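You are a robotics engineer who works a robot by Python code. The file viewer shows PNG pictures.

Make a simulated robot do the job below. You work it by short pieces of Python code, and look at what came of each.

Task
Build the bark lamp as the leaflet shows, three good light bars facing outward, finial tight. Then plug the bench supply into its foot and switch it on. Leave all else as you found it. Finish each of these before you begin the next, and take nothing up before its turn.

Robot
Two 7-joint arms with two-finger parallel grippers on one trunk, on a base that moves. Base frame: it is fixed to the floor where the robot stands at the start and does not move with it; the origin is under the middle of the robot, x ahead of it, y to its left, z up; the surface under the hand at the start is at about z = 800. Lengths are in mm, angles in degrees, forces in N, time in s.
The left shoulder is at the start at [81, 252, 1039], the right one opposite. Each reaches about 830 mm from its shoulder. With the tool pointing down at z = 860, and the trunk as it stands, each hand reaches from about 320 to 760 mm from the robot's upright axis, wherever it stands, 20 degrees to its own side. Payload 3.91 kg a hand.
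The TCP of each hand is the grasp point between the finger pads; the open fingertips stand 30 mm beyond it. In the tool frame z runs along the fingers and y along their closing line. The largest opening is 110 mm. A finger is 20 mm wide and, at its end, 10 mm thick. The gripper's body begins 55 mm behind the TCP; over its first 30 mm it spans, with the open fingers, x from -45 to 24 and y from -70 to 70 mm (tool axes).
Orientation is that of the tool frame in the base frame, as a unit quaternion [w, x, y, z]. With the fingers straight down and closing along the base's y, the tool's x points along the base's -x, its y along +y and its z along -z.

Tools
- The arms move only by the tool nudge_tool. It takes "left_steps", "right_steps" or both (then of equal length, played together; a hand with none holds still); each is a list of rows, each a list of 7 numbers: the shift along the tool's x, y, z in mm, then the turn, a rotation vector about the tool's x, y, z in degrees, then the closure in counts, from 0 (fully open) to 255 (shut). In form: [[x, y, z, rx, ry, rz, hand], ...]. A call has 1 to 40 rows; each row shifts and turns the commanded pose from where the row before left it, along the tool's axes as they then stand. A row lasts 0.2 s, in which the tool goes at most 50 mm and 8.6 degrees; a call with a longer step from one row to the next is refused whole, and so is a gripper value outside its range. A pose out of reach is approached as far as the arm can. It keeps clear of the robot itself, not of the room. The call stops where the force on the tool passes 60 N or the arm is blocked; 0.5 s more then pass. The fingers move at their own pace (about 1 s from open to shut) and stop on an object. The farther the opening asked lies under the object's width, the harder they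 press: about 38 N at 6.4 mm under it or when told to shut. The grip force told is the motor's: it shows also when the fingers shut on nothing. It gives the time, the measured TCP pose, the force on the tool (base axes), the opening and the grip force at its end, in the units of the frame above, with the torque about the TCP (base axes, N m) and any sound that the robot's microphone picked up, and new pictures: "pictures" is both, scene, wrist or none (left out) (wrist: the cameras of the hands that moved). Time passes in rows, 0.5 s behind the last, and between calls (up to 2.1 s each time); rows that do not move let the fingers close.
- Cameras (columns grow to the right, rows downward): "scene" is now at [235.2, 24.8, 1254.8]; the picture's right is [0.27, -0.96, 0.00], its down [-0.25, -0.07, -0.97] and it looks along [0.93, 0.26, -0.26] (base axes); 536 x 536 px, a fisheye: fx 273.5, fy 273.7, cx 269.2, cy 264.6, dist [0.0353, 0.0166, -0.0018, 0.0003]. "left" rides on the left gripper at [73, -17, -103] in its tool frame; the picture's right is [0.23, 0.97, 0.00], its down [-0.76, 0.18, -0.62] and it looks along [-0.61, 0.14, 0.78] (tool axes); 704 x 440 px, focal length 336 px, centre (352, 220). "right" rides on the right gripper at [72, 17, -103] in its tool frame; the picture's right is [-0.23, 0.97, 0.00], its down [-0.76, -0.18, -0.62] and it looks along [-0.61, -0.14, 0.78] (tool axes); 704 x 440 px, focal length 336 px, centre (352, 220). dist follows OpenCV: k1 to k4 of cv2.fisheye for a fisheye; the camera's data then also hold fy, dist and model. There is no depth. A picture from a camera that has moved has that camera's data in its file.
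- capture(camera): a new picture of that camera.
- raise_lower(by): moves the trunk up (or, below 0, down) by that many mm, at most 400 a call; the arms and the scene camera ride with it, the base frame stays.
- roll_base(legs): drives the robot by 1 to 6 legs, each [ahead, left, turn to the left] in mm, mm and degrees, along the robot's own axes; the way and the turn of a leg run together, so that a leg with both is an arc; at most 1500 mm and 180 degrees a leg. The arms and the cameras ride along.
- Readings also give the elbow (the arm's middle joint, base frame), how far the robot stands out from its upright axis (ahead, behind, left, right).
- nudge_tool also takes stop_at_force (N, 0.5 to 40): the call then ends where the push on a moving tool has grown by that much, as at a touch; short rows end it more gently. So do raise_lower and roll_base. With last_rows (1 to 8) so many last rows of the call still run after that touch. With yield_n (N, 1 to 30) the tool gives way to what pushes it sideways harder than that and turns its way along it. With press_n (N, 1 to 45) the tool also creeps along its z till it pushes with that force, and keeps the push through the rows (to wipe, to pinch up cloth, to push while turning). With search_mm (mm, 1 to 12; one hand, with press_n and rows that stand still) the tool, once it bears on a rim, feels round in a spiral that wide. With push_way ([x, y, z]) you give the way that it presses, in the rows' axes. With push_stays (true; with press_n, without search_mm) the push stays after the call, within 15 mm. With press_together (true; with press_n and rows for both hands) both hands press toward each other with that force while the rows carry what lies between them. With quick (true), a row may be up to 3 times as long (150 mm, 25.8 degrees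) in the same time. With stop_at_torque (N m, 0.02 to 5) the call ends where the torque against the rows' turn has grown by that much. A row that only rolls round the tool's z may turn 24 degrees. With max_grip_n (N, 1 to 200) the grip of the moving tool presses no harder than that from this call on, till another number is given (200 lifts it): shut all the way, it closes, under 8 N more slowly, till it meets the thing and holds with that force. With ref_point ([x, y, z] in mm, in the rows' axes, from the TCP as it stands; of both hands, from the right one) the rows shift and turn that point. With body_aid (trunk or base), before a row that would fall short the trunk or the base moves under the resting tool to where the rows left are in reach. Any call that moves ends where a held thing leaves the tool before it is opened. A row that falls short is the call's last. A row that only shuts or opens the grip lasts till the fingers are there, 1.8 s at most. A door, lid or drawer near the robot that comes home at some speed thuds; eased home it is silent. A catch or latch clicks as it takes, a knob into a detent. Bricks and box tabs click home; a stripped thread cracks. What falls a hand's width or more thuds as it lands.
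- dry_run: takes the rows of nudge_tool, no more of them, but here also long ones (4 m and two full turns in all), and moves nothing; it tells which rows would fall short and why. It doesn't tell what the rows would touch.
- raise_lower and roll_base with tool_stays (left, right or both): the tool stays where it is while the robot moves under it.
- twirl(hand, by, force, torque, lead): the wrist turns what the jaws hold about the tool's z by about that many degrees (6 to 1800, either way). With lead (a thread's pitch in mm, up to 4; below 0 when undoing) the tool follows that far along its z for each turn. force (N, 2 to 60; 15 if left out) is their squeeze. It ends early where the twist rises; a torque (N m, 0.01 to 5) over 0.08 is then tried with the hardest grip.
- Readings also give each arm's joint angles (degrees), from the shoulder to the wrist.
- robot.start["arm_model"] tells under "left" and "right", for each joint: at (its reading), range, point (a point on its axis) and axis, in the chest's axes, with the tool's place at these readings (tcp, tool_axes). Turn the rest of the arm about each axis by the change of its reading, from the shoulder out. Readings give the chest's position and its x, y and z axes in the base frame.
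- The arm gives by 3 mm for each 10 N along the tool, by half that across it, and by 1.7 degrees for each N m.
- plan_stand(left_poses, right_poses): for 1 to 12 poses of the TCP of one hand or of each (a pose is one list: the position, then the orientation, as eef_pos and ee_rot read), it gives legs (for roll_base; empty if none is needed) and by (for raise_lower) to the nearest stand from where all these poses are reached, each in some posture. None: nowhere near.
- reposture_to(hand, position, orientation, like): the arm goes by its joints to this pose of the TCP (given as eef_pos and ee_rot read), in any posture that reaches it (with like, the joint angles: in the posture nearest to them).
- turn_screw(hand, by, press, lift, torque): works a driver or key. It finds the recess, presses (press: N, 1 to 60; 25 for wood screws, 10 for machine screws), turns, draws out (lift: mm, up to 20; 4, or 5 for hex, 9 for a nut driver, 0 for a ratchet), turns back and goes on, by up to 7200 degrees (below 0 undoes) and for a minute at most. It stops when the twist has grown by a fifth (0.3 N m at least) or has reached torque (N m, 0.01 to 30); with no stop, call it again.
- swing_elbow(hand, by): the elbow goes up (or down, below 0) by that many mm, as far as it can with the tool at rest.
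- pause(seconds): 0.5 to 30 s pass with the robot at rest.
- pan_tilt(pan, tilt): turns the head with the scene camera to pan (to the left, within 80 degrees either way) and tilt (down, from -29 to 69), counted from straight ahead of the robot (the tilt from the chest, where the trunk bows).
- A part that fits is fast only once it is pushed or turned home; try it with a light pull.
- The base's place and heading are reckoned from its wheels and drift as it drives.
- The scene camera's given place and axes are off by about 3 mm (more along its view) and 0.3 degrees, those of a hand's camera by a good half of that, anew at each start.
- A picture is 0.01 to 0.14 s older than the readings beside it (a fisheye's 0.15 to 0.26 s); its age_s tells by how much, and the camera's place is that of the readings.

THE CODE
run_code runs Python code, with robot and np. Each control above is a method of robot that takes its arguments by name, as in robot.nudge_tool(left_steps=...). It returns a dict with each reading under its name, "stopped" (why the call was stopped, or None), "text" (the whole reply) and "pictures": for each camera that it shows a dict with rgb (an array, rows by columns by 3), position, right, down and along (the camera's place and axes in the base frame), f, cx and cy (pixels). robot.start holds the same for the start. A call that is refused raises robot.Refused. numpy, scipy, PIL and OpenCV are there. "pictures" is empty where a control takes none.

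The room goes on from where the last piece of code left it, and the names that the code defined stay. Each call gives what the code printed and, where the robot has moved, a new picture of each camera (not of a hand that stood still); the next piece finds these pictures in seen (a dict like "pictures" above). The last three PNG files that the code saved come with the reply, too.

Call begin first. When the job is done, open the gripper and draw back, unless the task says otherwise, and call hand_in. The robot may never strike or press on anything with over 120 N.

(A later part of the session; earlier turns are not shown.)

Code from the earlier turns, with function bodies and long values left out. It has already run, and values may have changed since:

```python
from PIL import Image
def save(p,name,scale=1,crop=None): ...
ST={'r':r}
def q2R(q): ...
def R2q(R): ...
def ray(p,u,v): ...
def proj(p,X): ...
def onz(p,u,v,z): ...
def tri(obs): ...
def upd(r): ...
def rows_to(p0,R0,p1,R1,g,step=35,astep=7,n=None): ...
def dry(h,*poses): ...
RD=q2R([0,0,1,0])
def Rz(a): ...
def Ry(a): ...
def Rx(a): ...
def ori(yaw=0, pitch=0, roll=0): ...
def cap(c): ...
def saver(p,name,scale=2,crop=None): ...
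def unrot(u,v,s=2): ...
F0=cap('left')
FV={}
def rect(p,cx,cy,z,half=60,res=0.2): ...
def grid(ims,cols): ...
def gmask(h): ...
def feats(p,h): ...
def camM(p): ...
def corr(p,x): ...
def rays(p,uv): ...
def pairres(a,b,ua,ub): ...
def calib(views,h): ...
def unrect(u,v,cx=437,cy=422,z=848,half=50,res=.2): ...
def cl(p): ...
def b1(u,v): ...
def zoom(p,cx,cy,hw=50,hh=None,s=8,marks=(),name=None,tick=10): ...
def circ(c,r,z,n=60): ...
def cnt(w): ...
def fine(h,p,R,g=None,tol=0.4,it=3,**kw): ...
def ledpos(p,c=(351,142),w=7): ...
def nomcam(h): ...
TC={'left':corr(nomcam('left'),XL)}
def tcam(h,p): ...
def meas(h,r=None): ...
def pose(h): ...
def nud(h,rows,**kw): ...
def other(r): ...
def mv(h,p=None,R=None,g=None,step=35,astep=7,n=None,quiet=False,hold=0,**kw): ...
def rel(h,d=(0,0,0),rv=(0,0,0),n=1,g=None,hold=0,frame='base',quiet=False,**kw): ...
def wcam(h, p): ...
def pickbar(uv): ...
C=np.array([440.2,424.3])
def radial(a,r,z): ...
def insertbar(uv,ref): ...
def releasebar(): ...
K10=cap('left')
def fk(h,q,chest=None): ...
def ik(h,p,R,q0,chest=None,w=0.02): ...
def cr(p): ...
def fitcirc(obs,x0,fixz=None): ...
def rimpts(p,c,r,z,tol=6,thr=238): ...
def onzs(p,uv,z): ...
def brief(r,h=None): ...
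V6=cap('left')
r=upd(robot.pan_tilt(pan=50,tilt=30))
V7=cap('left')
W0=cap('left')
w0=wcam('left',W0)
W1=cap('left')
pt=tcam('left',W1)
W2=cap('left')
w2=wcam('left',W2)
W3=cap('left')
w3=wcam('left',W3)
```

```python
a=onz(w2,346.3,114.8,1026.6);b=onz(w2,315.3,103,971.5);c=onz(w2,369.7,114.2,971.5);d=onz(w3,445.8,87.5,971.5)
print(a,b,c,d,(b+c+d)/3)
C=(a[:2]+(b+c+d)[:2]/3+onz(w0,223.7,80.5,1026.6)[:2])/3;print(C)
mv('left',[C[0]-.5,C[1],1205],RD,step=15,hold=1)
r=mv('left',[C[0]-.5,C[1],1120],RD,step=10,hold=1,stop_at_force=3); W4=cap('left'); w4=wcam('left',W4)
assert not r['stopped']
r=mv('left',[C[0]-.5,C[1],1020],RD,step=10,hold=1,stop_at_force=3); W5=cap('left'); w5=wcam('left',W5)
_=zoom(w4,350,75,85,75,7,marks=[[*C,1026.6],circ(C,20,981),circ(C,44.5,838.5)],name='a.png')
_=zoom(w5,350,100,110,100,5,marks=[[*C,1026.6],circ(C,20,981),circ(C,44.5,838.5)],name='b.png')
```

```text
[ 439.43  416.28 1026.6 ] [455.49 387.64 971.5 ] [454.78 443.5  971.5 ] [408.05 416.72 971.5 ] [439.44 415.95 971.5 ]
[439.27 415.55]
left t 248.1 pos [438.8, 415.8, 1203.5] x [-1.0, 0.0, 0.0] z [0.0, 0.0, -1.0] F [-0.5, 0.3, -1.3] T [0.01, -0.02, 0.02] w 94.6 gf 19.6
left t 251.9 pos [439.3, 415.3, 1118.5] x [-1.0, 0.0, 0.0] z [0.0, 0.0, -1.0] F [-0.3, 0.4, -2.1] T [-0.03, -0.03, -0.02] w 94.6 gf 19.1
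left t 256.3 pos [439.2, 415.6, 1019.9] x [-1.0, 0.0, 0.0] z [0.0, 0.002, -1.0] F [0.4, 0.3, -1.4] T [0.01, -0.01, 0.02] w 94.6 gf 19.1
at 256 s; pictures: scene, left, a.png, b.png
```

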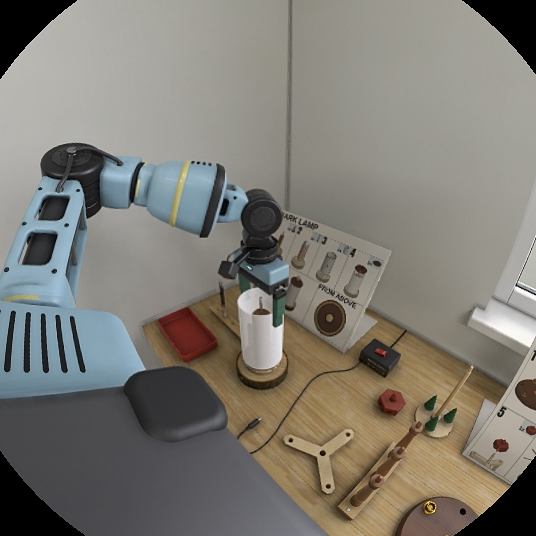

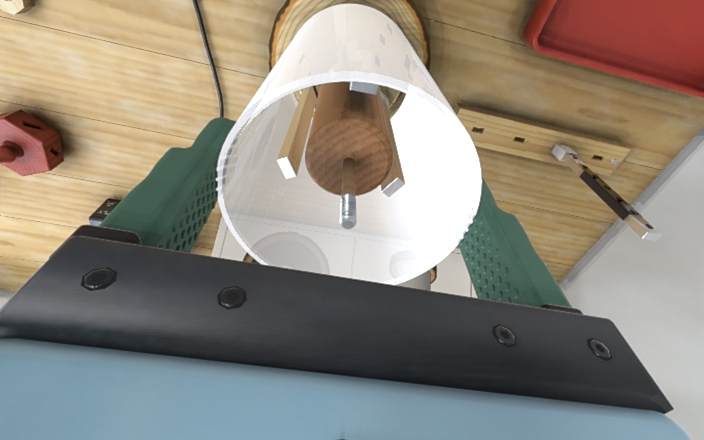

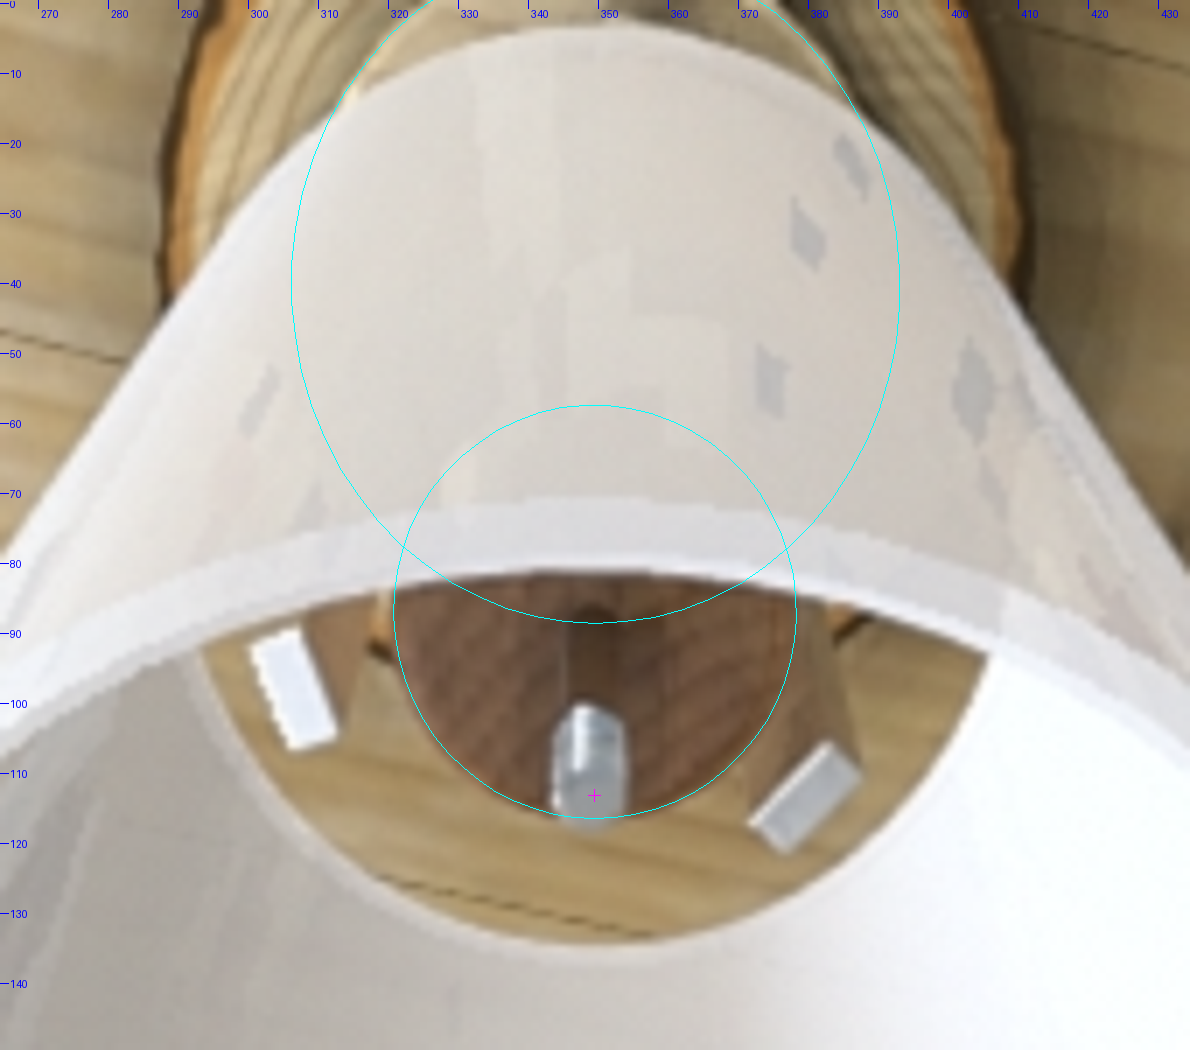

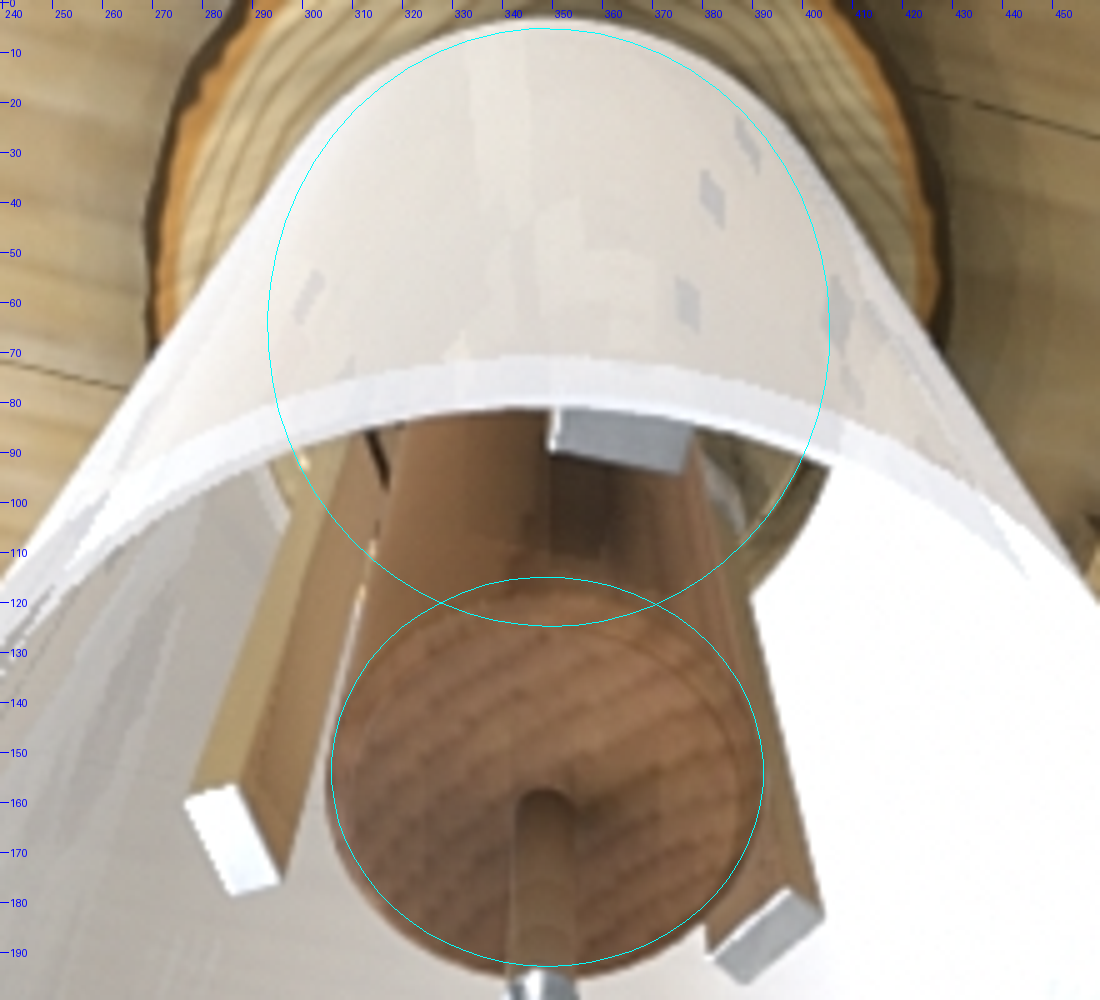

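```python
r=rel('left',(0,0,-34),n=22,stop_at_force=4)
r=rel('left',hold=2)
W6=cap('left')
sc=cap('scene'); u,v=proj(sc,[*C,840]); _=zoom(sc,u,v-25,40,55,10,name='a.png')
```

```text
left t 260.7 pos [439.3, 414.9, 995.3] x [-1.0, 0.0, -0.002] z [0.002, 0.0, -1.0] F [0.7, 0.2, -0.1] T [-0.04, -0.01, -0.01] w 94.6 gf 19.1
  STOPPED stopped in row 20 (left hand): the force on the tool changed by as much as was asked; the commanded pose now lies on the row's line, as far along as the tool got
left t 261.4 pos [439.3, 414.9, 995.3] x [-1.0, 0.0, -0.002] z [0.002, 0.0, -1.0] F [-0.6, -0.3, -0.7] T [-0.04, -0.02, 0.01] w 94.6 gf 19.2
at 261 s; pictures: scene, left, a.png
```

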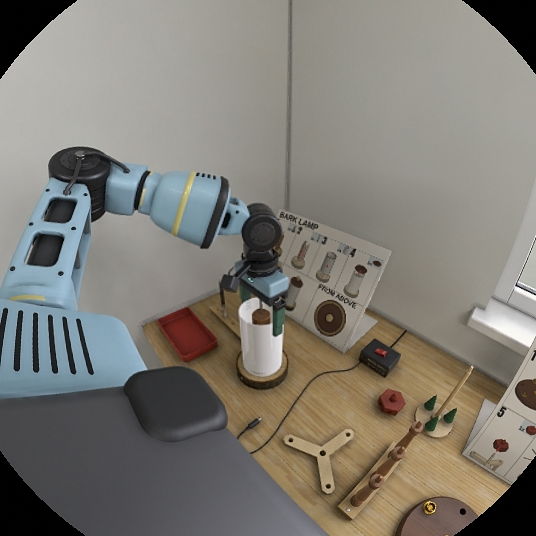

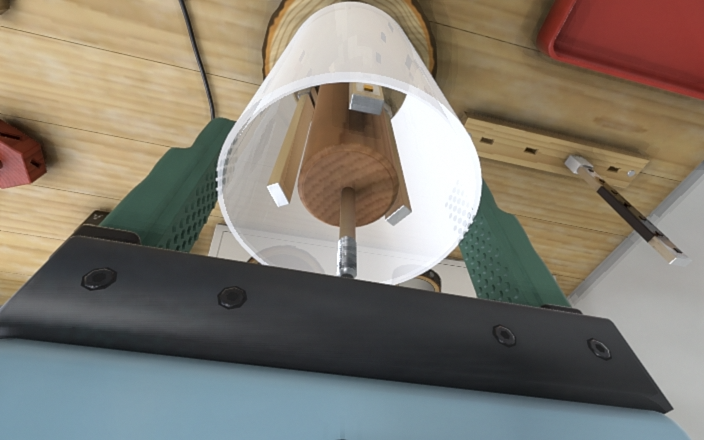

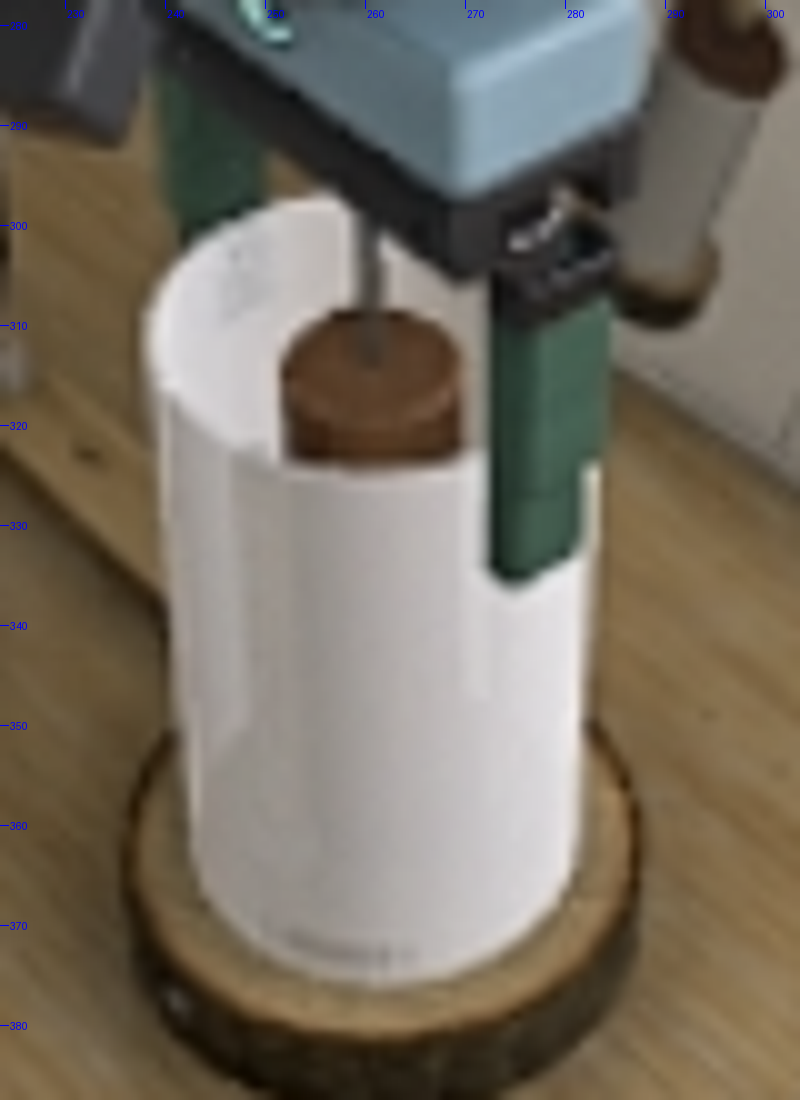

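```python
for i in range(5):
    r=rel('left',(0,0,-1.5),n=2,hold=2,stop_at_force=12)
    if r['stopped'] or r['left_wrist_force'][2]>10: break
W7=cap('left')
print('foot top',fitcirc([(cl(F0),[(284,75),(409,77),(345,7.5)]),(cl(FV[-120]),[(284,52),(413,63)])],[440,424,62,830],fixz=831))
Image.fromarray(grid([zoom(tcam('left',G),350,100,110,100,3) for G in (W6,W7)],2)).save('a.png')
```

```text
left t 262.4 pos [438.9, 415.9, 994.2] x [-1.0, 0.0, -0.002] z [0.002, 0.0, -1.0] F [1.0, 0.9, 3.0] T [-0.01, -0.03, 0.01] w 94.6 gf 19.2
left t 263.4 pos [438.9, 415.9, 994.1] x [-1.0, 0.0, -0.002] z [0.002, 0.0, -1.0] F [-1.0, 1.1, 4.2] T [0.04, -0.04, 0.01] w 94.6 gf 19.4
left t 264.4 pos [438.8, 414.1, 993.5] x [-1.0, 0.002, -0.002] z [0.002, -0.0, -1.0] F [-0.9, 0.9, 4.7] T [-0.03, 0.0, -0.02] w 94.6 gf 19.5
left t 265.4 pos [439.9, 414.4, 992.6] x [-1.0, 0.002, -0.002] z [0.002, -0.0, -1.0] F [-0.9, 2.0, 4.1] T [-0.05, -0.01, -0.05] w 94.6 gf 19.4
left t 266.4 pos [438.9, 415.5, 990.9] x [-1.0, 0.002, -0.006] z [0.006, -0.0, -1.0] F [1.9, -0.2, 5.0] T [-0.08, -0.02, -0.01] w 94.6 gf 19.3
foot top (array([440.32, 423.88,  62.64, 830.  ]), array([-1.69, -0.5 ,  2.03, -0.99,  1.15]))
at 266 s; pictures: scene, left, a.png
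```

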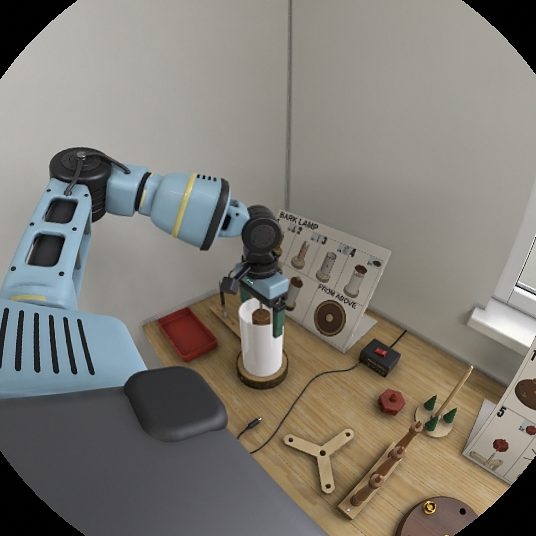

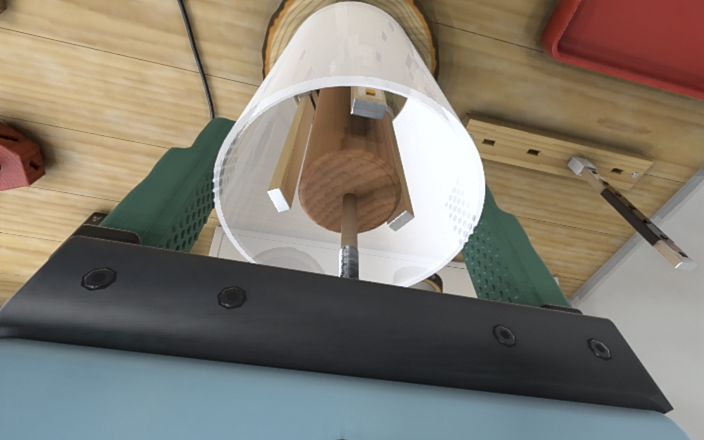

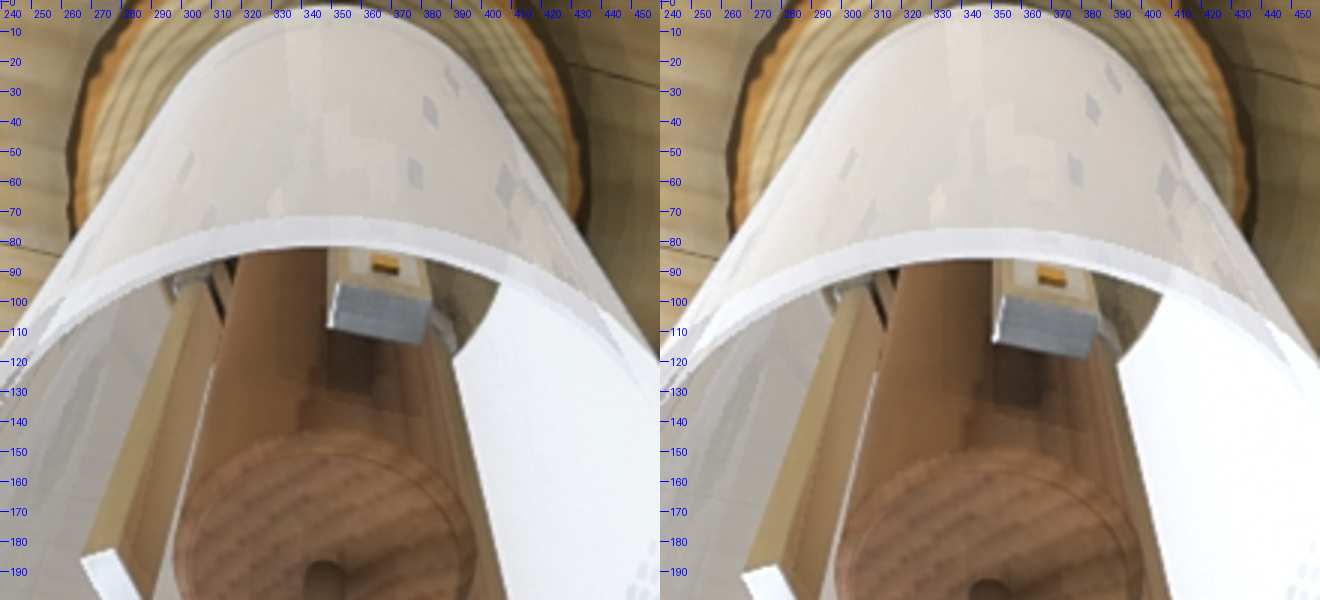

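```python
r=rel('left',(0,0,2),hold=1,quiet=True)
r=rel('left',g=0,hold=1)
r=rel('left',(0,0,85),n=6)
W8=cap('left'); w8=wcam('left',W8)
mv('left',[350,C[1]+10,1075],RD,step=15,hold=1); W9=cap('left'); w9=wcam('left',W9)
plan=[([320,C[1]+10,1000],RD),([310,C[1]+10,930],ori(0,10))]
r=dry('left',*plan)
_=zoom(w8,350,100,110,100,5,marks=[[*C,1026.6],circ(C,48,995.5),circ(C,48,830)],name='a.png')
_=zoom(w9,335,150,110,110,5,marks=[[*C,1026.6],circ(C,48,995.5),circ(C,48,830)],name='b.png')
```

```text
left t 268.1 pos [438.5, 415.8, 991.0] x [-1.0, 0.0, -0.002] z [0.002, 0.0, -1.0] F [0.4, 0.4, 0.0] T [-0.05, 0.02, -0.03] w 109.5 gf 0.1
left t 269.8 pos [439.3, 416.1, 1074.3] x [-1.0, 0.002, -0.002] z [0.002, -0.0, -1.0] F [-0.1, -0.4, 0.5] T [-0.03, -0.02, -0.02] w 109.5 gf 0.2
left t 271.5 pos [349.7, 423.4, 1073.8] x [-1.0, 0.0, -0.004] z [0.004, 0.0, -1.0] F [0.8, -0.3, 0.1] T [-0.03, 0.01, 0.0] w 109.5 gf 0.0
every row is in reach
at 271 s; pictures: scene, left, a.png, b.png
```

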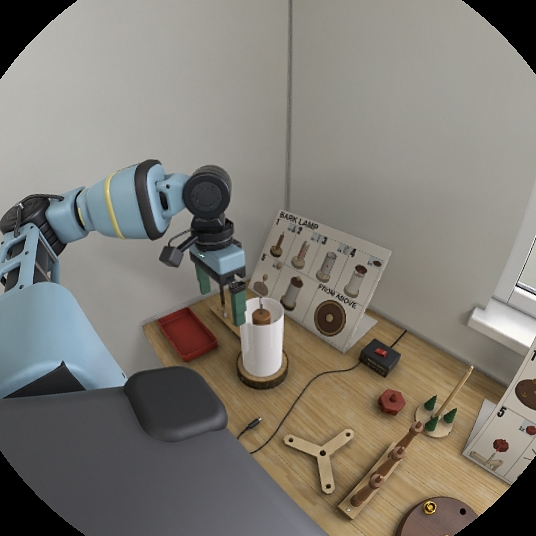

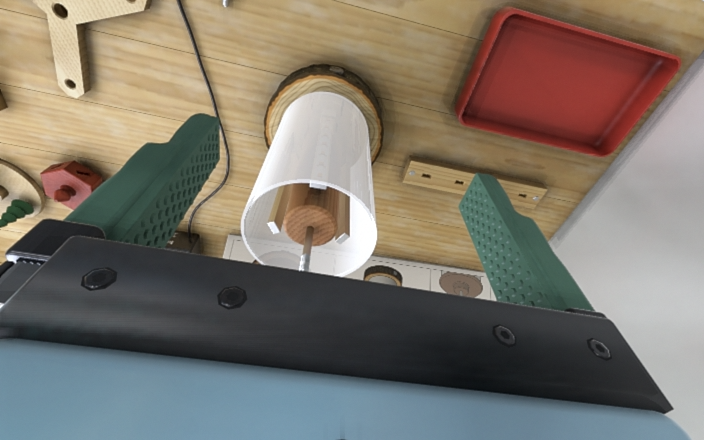

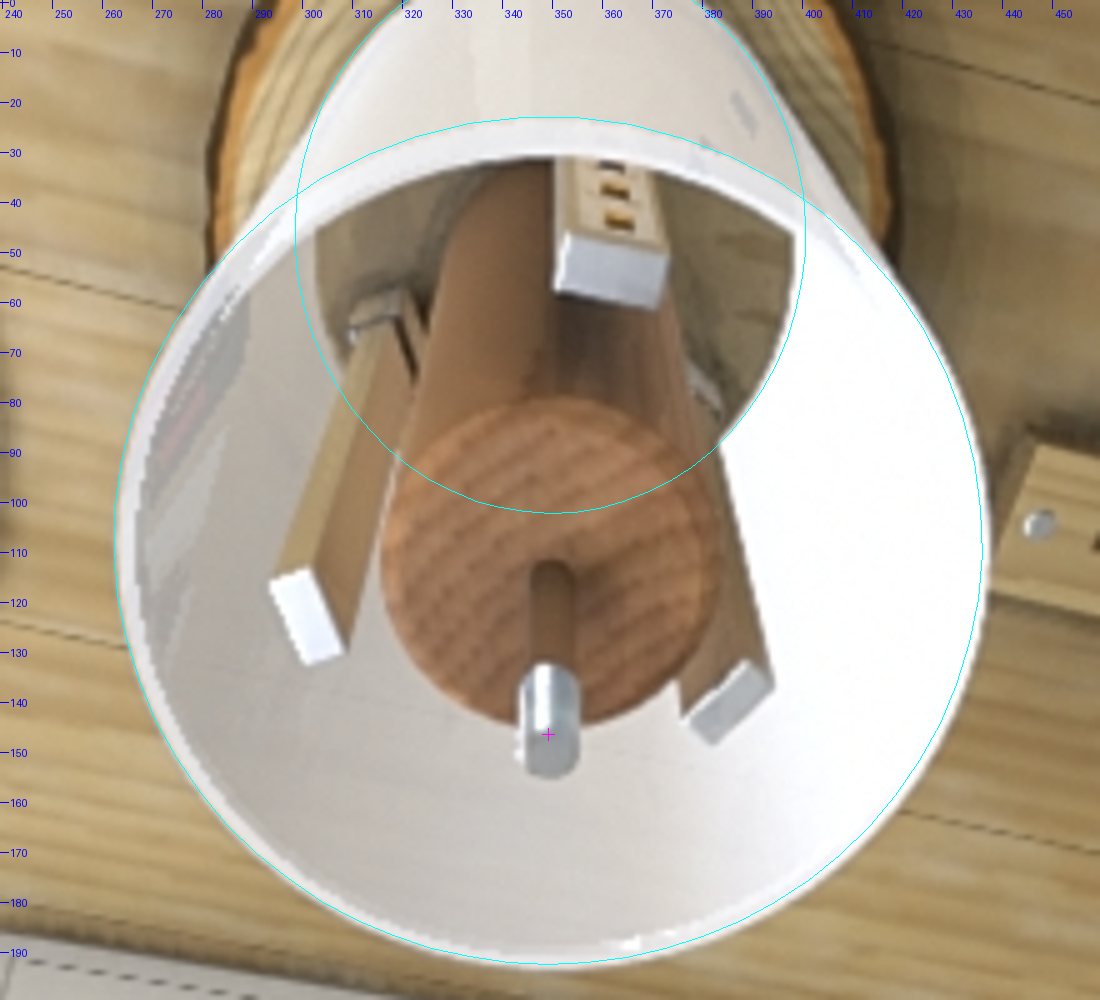

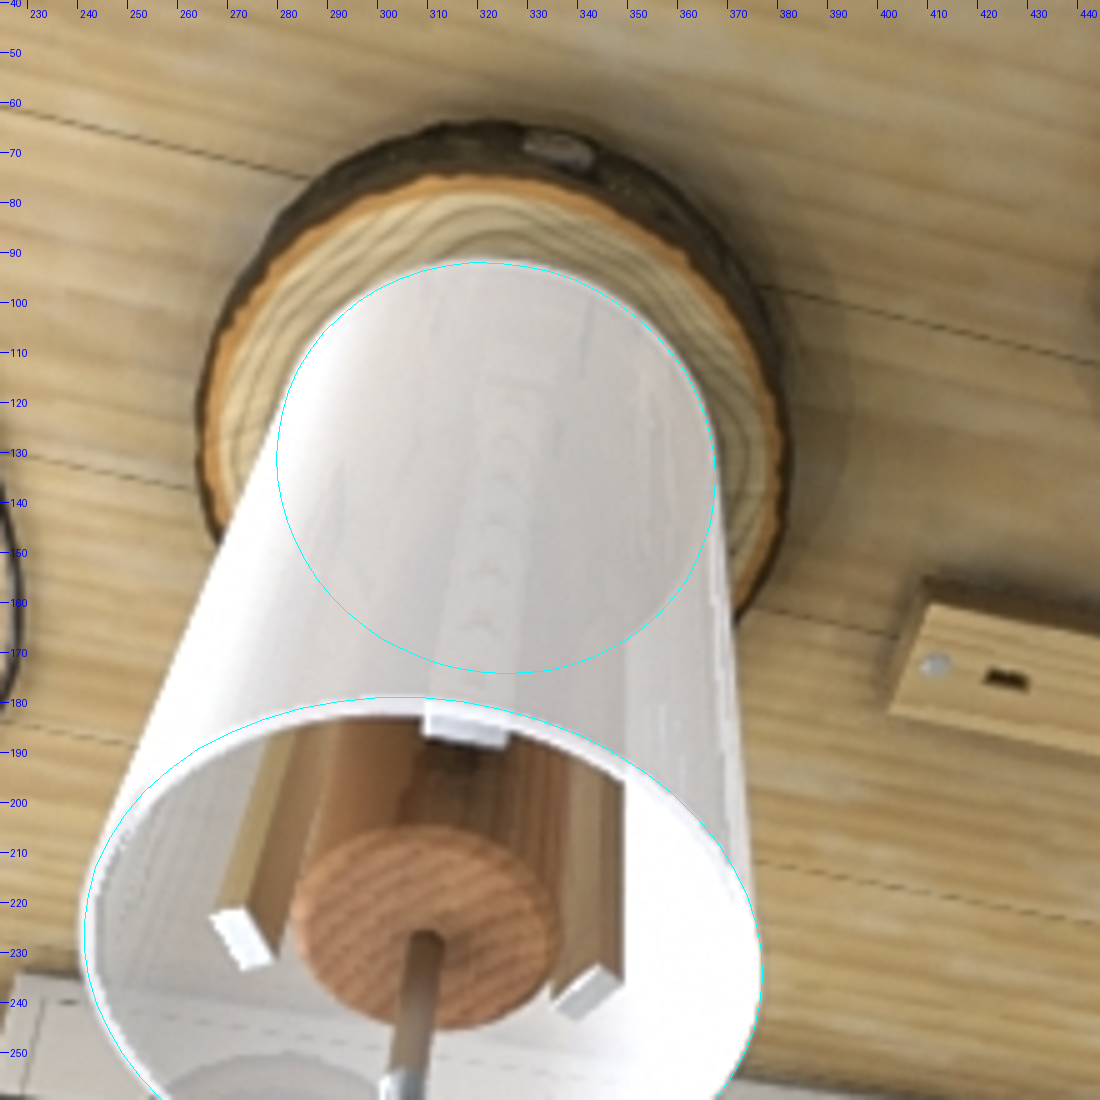

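```python
for p,R in plan: mv('left',p,R,step=15,hold=1)
X0=cap('left'); x0c=wcam('left',X0)
mv('left',[330,C[1]+10,880],ori(0,20),step=10,hold=1)
X1=cap('left'); x1c=wcam('left',X1)
print(ST['r']['left_joint angles'],ST['r']['left_elbow'])
saver(X0,'a.png',4,(200,60,500,290));saver(X1,'b.png',4,(200,40,500,290))
```

```text
left t 273.1 pos [319.8, 424.7, 1000.7] x [-1.0, 0.0, -0.004] z [0.004, 0.0, -1.0] F [-0.3, -0.5, -0.5] T [-0.01, -0.01, 0.0] w 109.5 gf 0.1
left t 274.6 pos [309.2, 427.9, 930.5] x [-0.986, 0.004, -0.169] z [0.169, 0.002, -0.986] F [1.4, -0.1, -0.8] T [0.02, 0.02, -0.02] w 109.5 gf 0.1
left t 276.1 pos [328.7, 425.0, 879.4] x [-0.941, 0.002, -0.339] z [0.339, 0.002, -0.941] F [0.1, -0.5, 0.2] T [0.01, 0.0, 0.0] w 109.5 gf 0.0
[43.2, 103.9, -53.4, 136.4, 55.3, -44.7, 54.4] [55.9, 575.7, 1226.4]
at 276 s; pictures: scene, left, a.png, b.png
```

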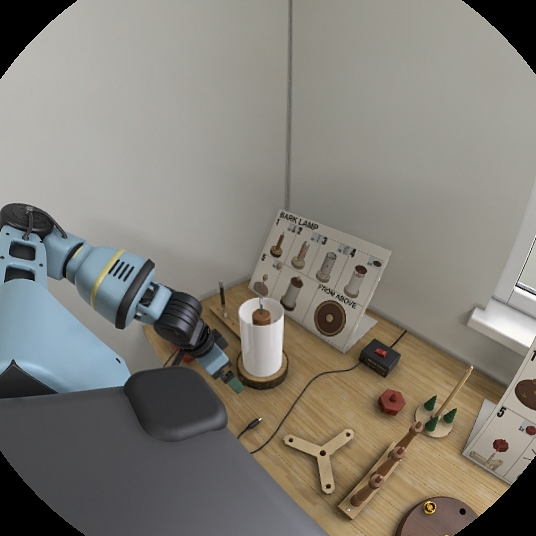

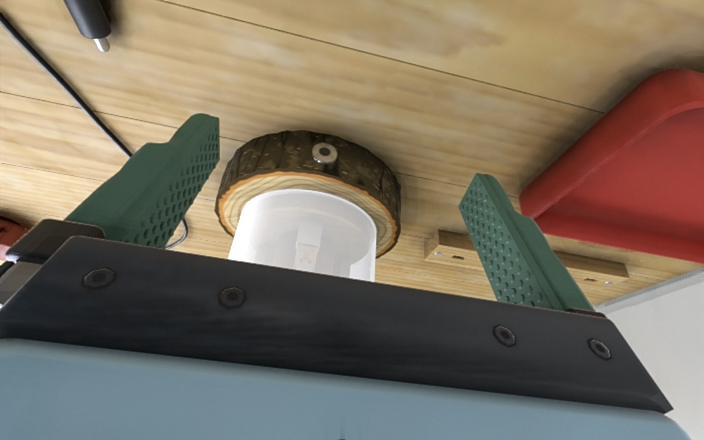

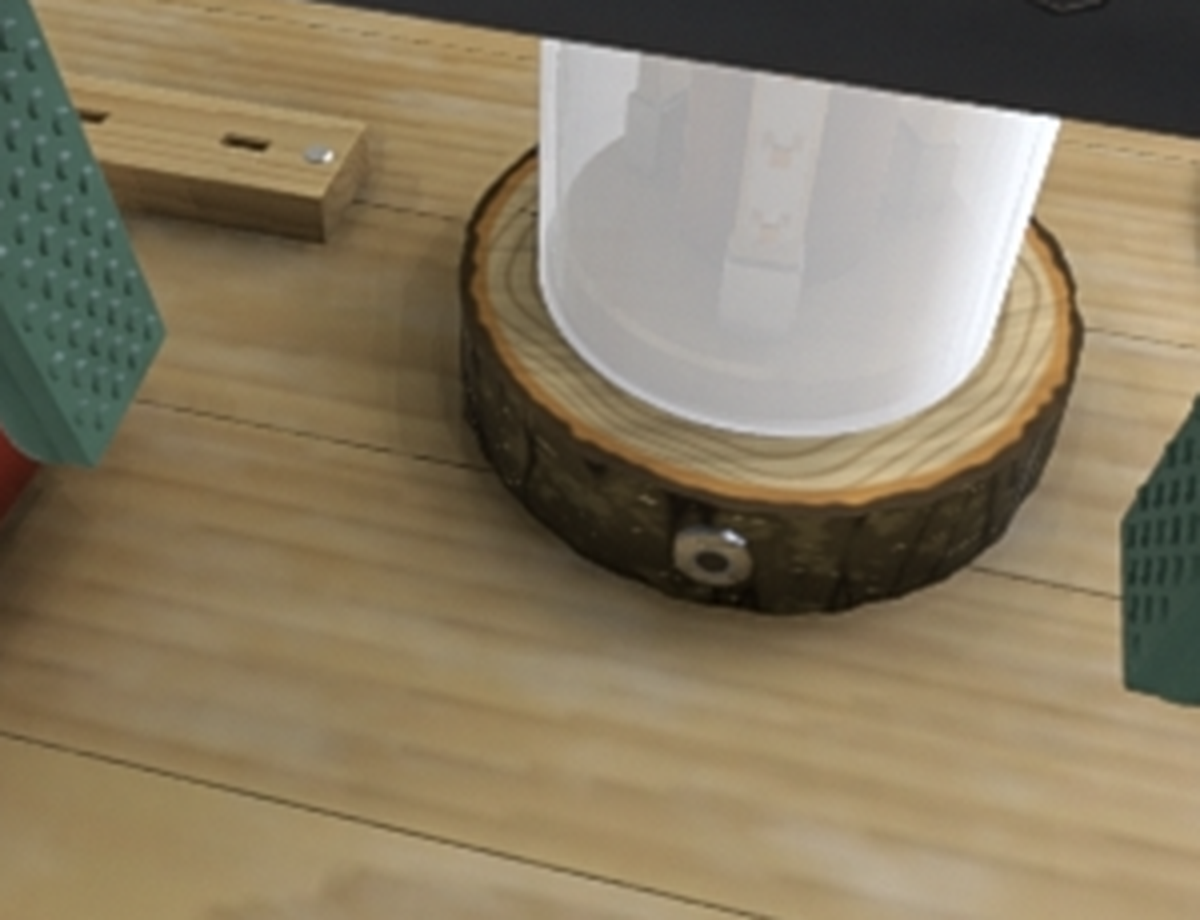

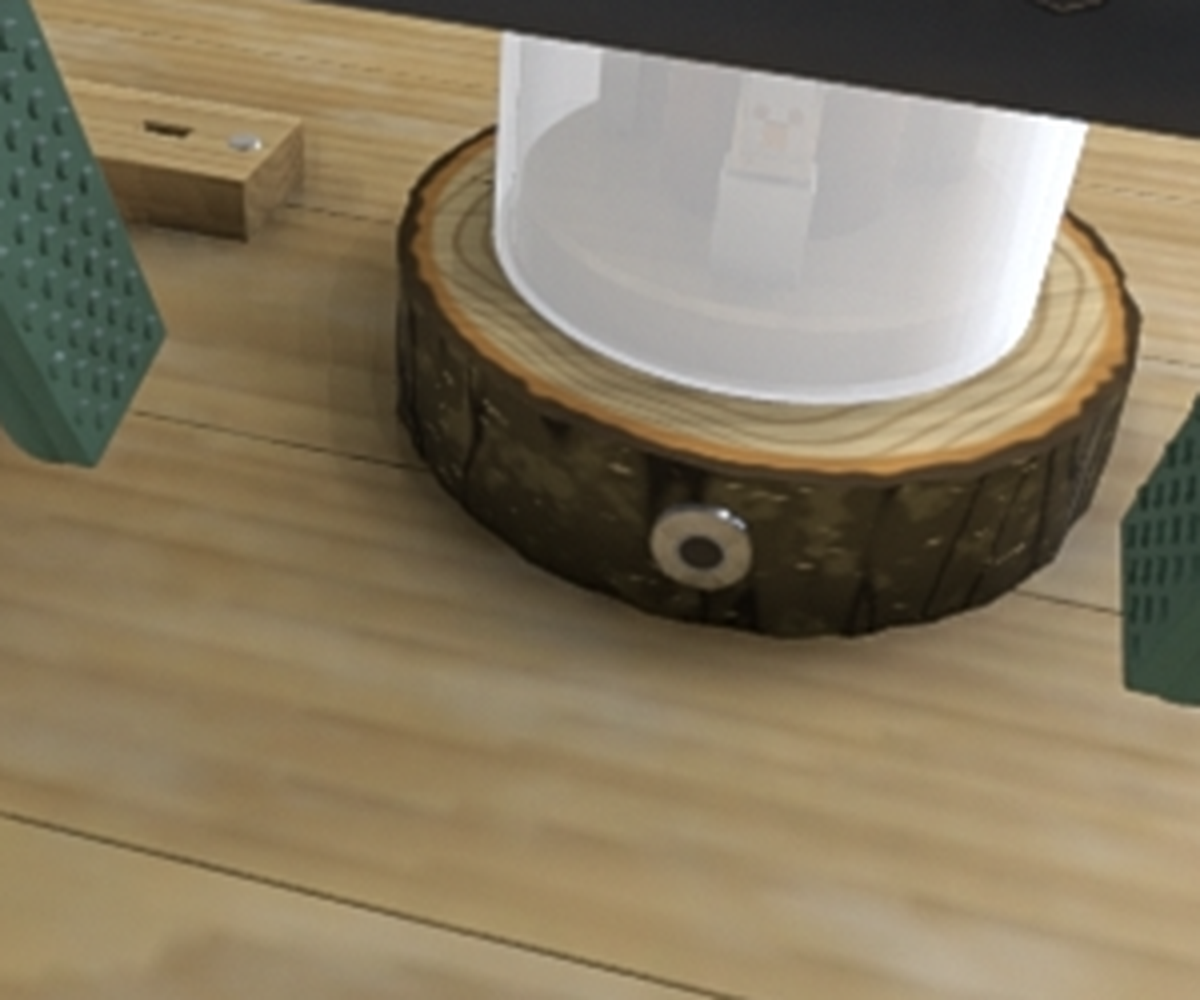

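```python
print('socket',tri([(x0c,200+300-712/4-.5,290-562/4-.5),(x1c,200+300-701/4-.5,290-552/4-.5)]))
plan=[([305,425,960],ori(0,8)),([340,425,1080],RD),([400,380,1150],RD)]
r=dry('left',*plan); assert 'every row' in r['text']
for p,R in plan: mv('left',p,R,step=20,quiet=True)
r=other(robot.roll_base(legs=[[-60,0,0],[0,-600,0]])); brief(r,'left'); print(r['robot x, y, heading'],r['left_joint angles'])
r=upd(robot.pan_tilt(pan=30,tilt=35))
```

```text
socket (array([373.06, 414.65, 815.58]), [array([0.1, 0. ]), array([-0.1, -0. ])])
every row is in reach
left t 287.5 pos [337.8, -212.9, 1150.0] x [-1.0, -0.004, 0.002] z [-0.002, -0.0, -1.0] F [-1.1, 0.0, 1.0] T [-0.02, 0.01, 0.01] w 109.5 gf 0.1
[-60.1, -601.7, 0.1] [12.5, 124.3, 21.2, 112.3, 124.0, -84.0, 30.6]
at 289 s; pictures: scene, right, left
```

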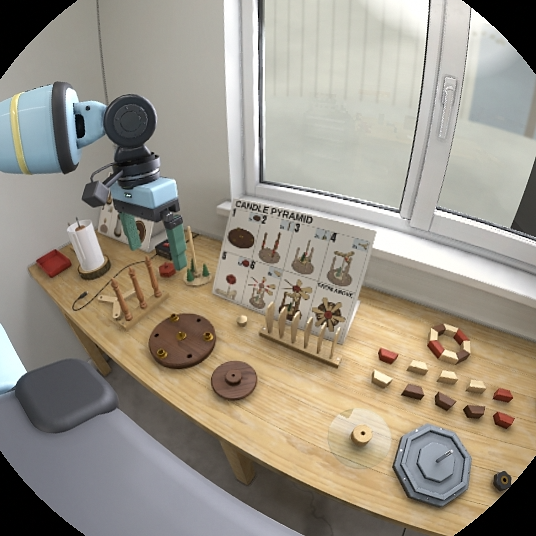

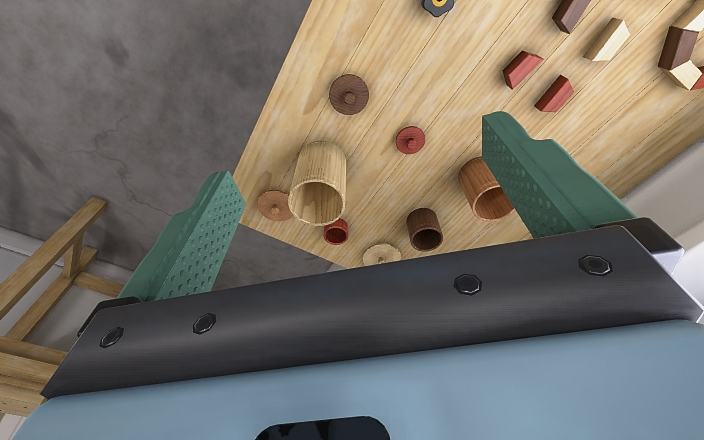

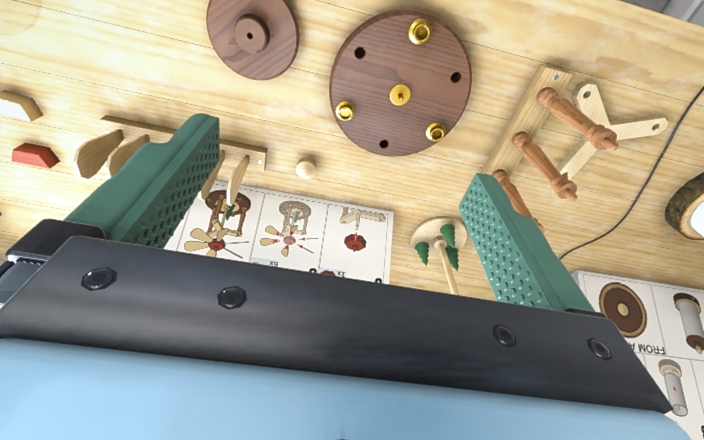

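```python
D0=cap('left'); d0=wcam('left',D0)
print(onz(d0,250,35,832))
plan=[([320,-315,1000],RD),([310,-315,930],RD),([362,-316,900],RD),([362,-316,845],RD)]
r=dry('left',*plan); assert 'every row' in r['text']
mv('left',*plan[0],step=20,quiet=True)
mv('left',*plan[1],step=15,hold=2); D1=cap('left'); d1=wcam('left',D1)
mv('left',*plan[2],step=15,hold=2); D2=cap('left'); d2=wcam('left',D2)
_=zoom(d1,345,170,100,90,6,name='a.png')
_=zoom(d2,350,125,110,110,5,name='b.png')
```

```text
[ 359.18 -321.62  832.  ]
every row is in reach
left t 292.7 pos [309.1, -313.9, 930.7] x [-1.0, -0.004, 0.002] z [-0.002, -0.0, -1.0] F [0.2, -0.1, 0.6] T [0.0, 0.01, 0.0] w 109.5 gf 0.0
left t 294.3 pos [362.4, -315.9, 899.8] x [-1.0, -0.004, 0.002] z [-0.002, -0.002, -1.0] F [-0.5, 0.0, 1.0] T [0.03, -0.01, 0.0] w 109.5 gf 0.1
at 294 s; pictures: scene, left, a.png, b.png
```

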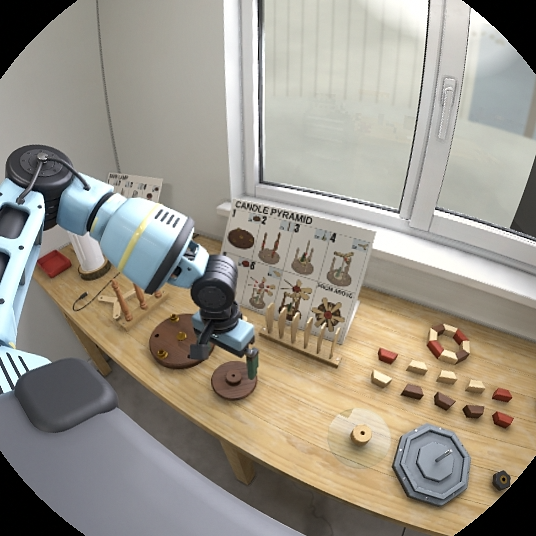

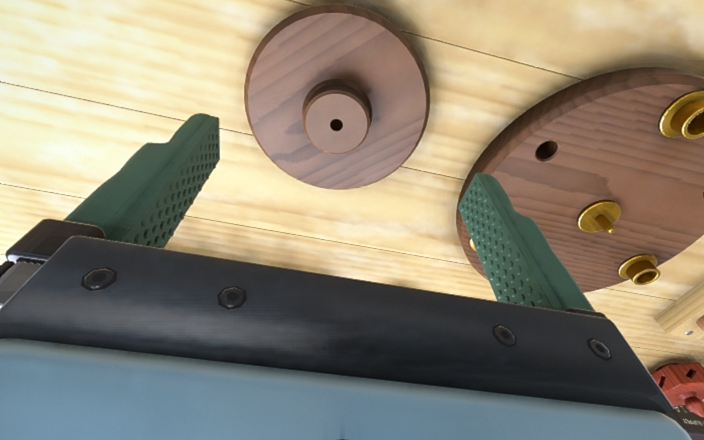

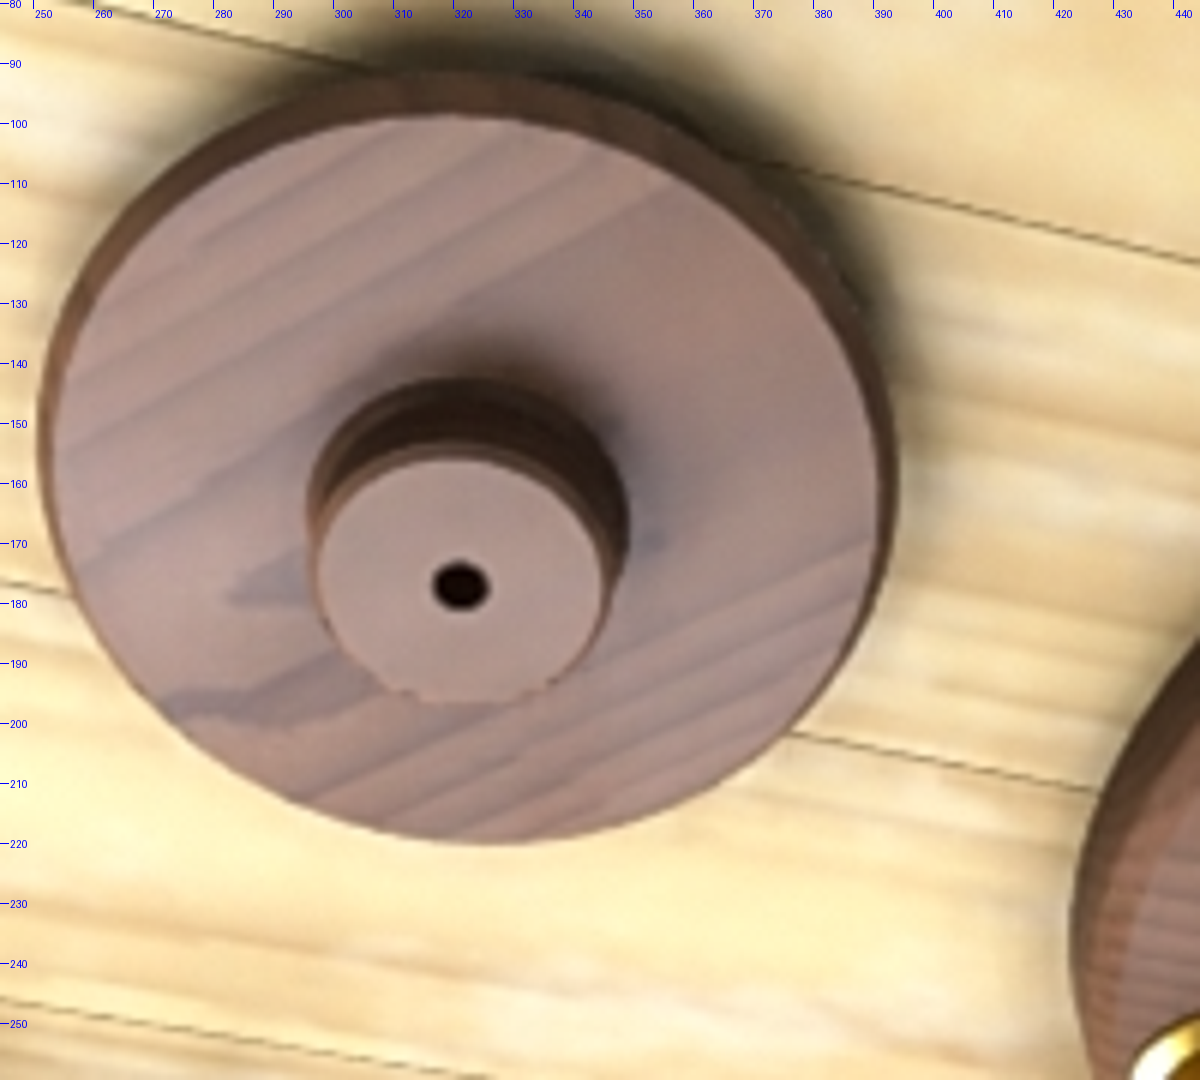

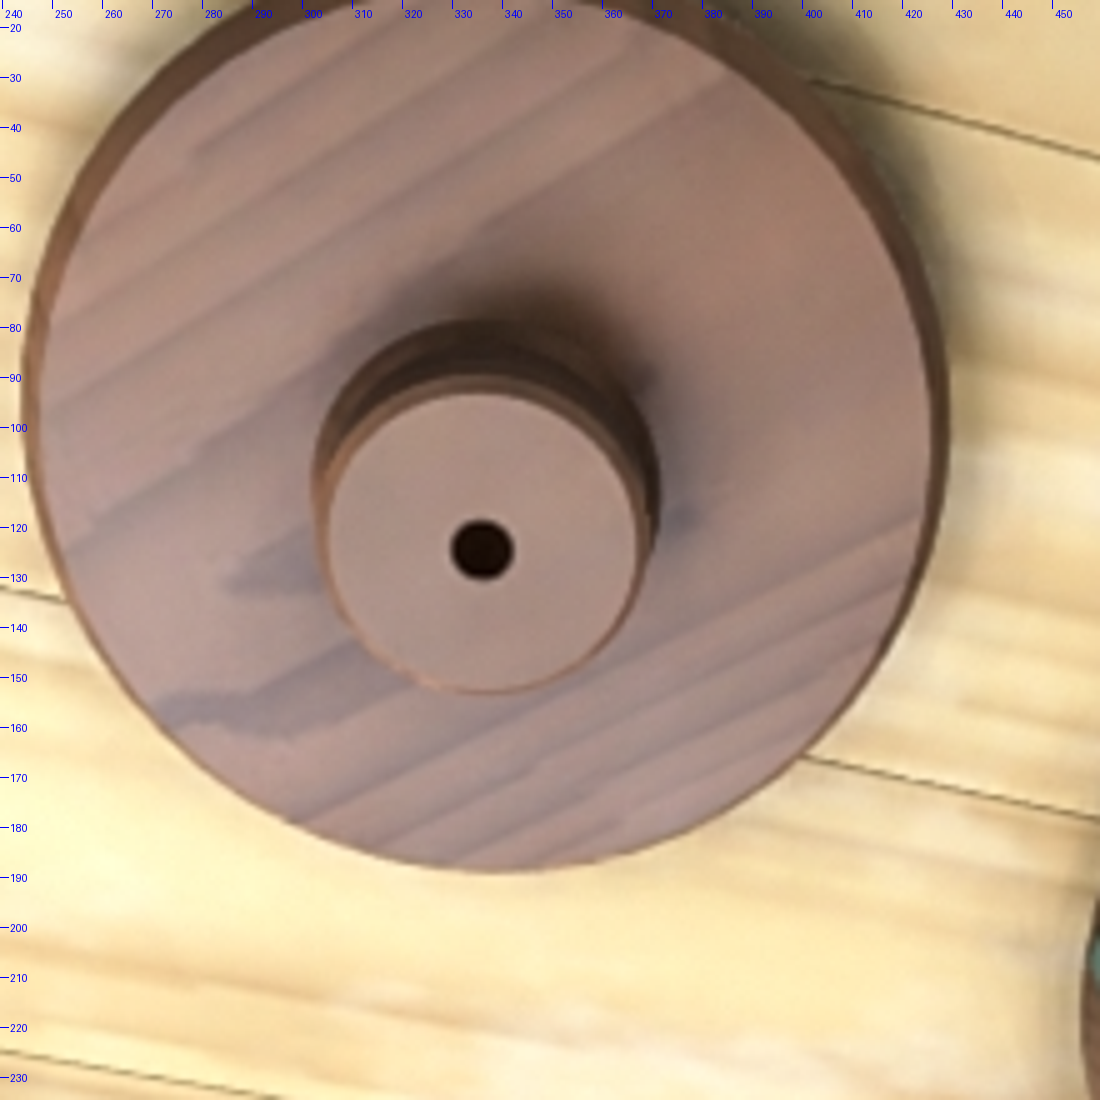

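```python
H,res=tri([(d1,321.2,177.2),(d2,336,124.5),(d0,249.7,35)]);print(H,res)
print('disc',fitcirc([(d1,[(253.5,155),(390.7,163),(319,98.5),(326,220)]),(d2,[(247.3,95),(426,103),(338,189),(280,33),(400,40)])],[*H[:2],50,815]))
print('hubtop',fitcirc([(d1,[(297.5,177),(344.7,177),(320,156)]),(d2,[(305.3,122),(367,124),(335,93),(337,153)])],[*H[:2],16,830],fixz=H[2]))
print('hole r',np.linalg.norm(onz(d2,329.7,124.5,H[2])-onz(d2,342.5,124.5,H[2]))/2)
print('hub base',fitcirc([(d1,[(295.3,163),(349.3,167),(322,142)]),(d2,[(301.7,110),(371.7,113),(336,78.3)])],[*H[:2],18,815]))
```

```text
[ 360.32 -323.05  831.16] [array([ 0.6, -0.5]), array([ 1. , -0.8]), array([-0.9,  0.7])]
disc (array([ 362.44, -323.07,   50.03,  814.18]), array([ 0.05, -0.27,  0.  , -0.19,  0.27,  0.18,  0.12, -0.43,  0.26]))
hubtop (array([ 360.93, -323.41,   16.37,  830.  ]), array([-0.01, -0.08,  0.09, -0.15, -0.08,  0.08,  0.15]))
hole r 3.377351452893314
hub base (array([ 361.5 , -323.47,   19.68,  815.86]), array([-0.02, -0.05,  0.02,  0.02,  0.05, -0.02]))
at 294 s; pictures: none, as the robot has not moved
```

```python
o=onz(TC['left'],336,124.5,pose('left')[0][2]-831);print(o)
r=rel('left',(o[0],o[1],35),frame='tool',n=3,g=cnt(60),hold=2)
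D3=cap('left'); 
def darkc(p,c,w=9,thr=60):
    c=np.round(c).astype(int); a=p['rgb'][c[1]-w:c[1]+w+1,c[0]-w:c[0]+w+1].astype(float).mean(2)
    hi=np.percentile(a,85);lo=a.min(); m=np.clip(((hi+lo)/2-a)/(hi-lo)*4+.5,0,1)
    yy,xx=np.mgrid[-w:w+1,-w:w+1]; return np.array([c[0]+(m*xx).sum()/m.sum(),c[1]+(m*yy).sum()/m.sum()]),np.sqrt(m.sum()/np.pi)
zt=pose('left')[0][2]-831
uv,rr=darkc(D3,proj(TC['left'],[0,0,zt]),12);o=onz(TC['left'],*uv,zt);print(uv,rr,o)
r=rel('left',(o[0],o[1],pose('left')[0][2]-846.7),frame='tool',n=8,stop_at_force=4,hold=1)
D4=cap('left')
Image.fromarray(grid([zoom(tcam('left',G),350,150,130,130,3) for G in (D3,D4)],2)).save('a.png')
```

```text
[ 1.17 -7.49 68.94]
left t 295.7 pos [360.5, -324.0, 864.5] x [-1.0, 0.006, 0.002] z [-0.002, 0.002, -1.0] F [0.6, 0.5, 0.0] T [0.0, 0.03, 0.0] w 74.6 gf 0.1
[349.28 161.68] 6.817930996980461 [ 0.02  0.   33.81]
left t 297.9 pos [361.7, -323.4, 847.1] x [-1.0, 0.006, 0.002] z [-0.002, 0.002, -1.0] F [0.0, 0.5, 0.5] T [0.02, -0.01, 0.02] w 59.9 gf 0.2
at 298 s; pictures: scene, left, a.png
```

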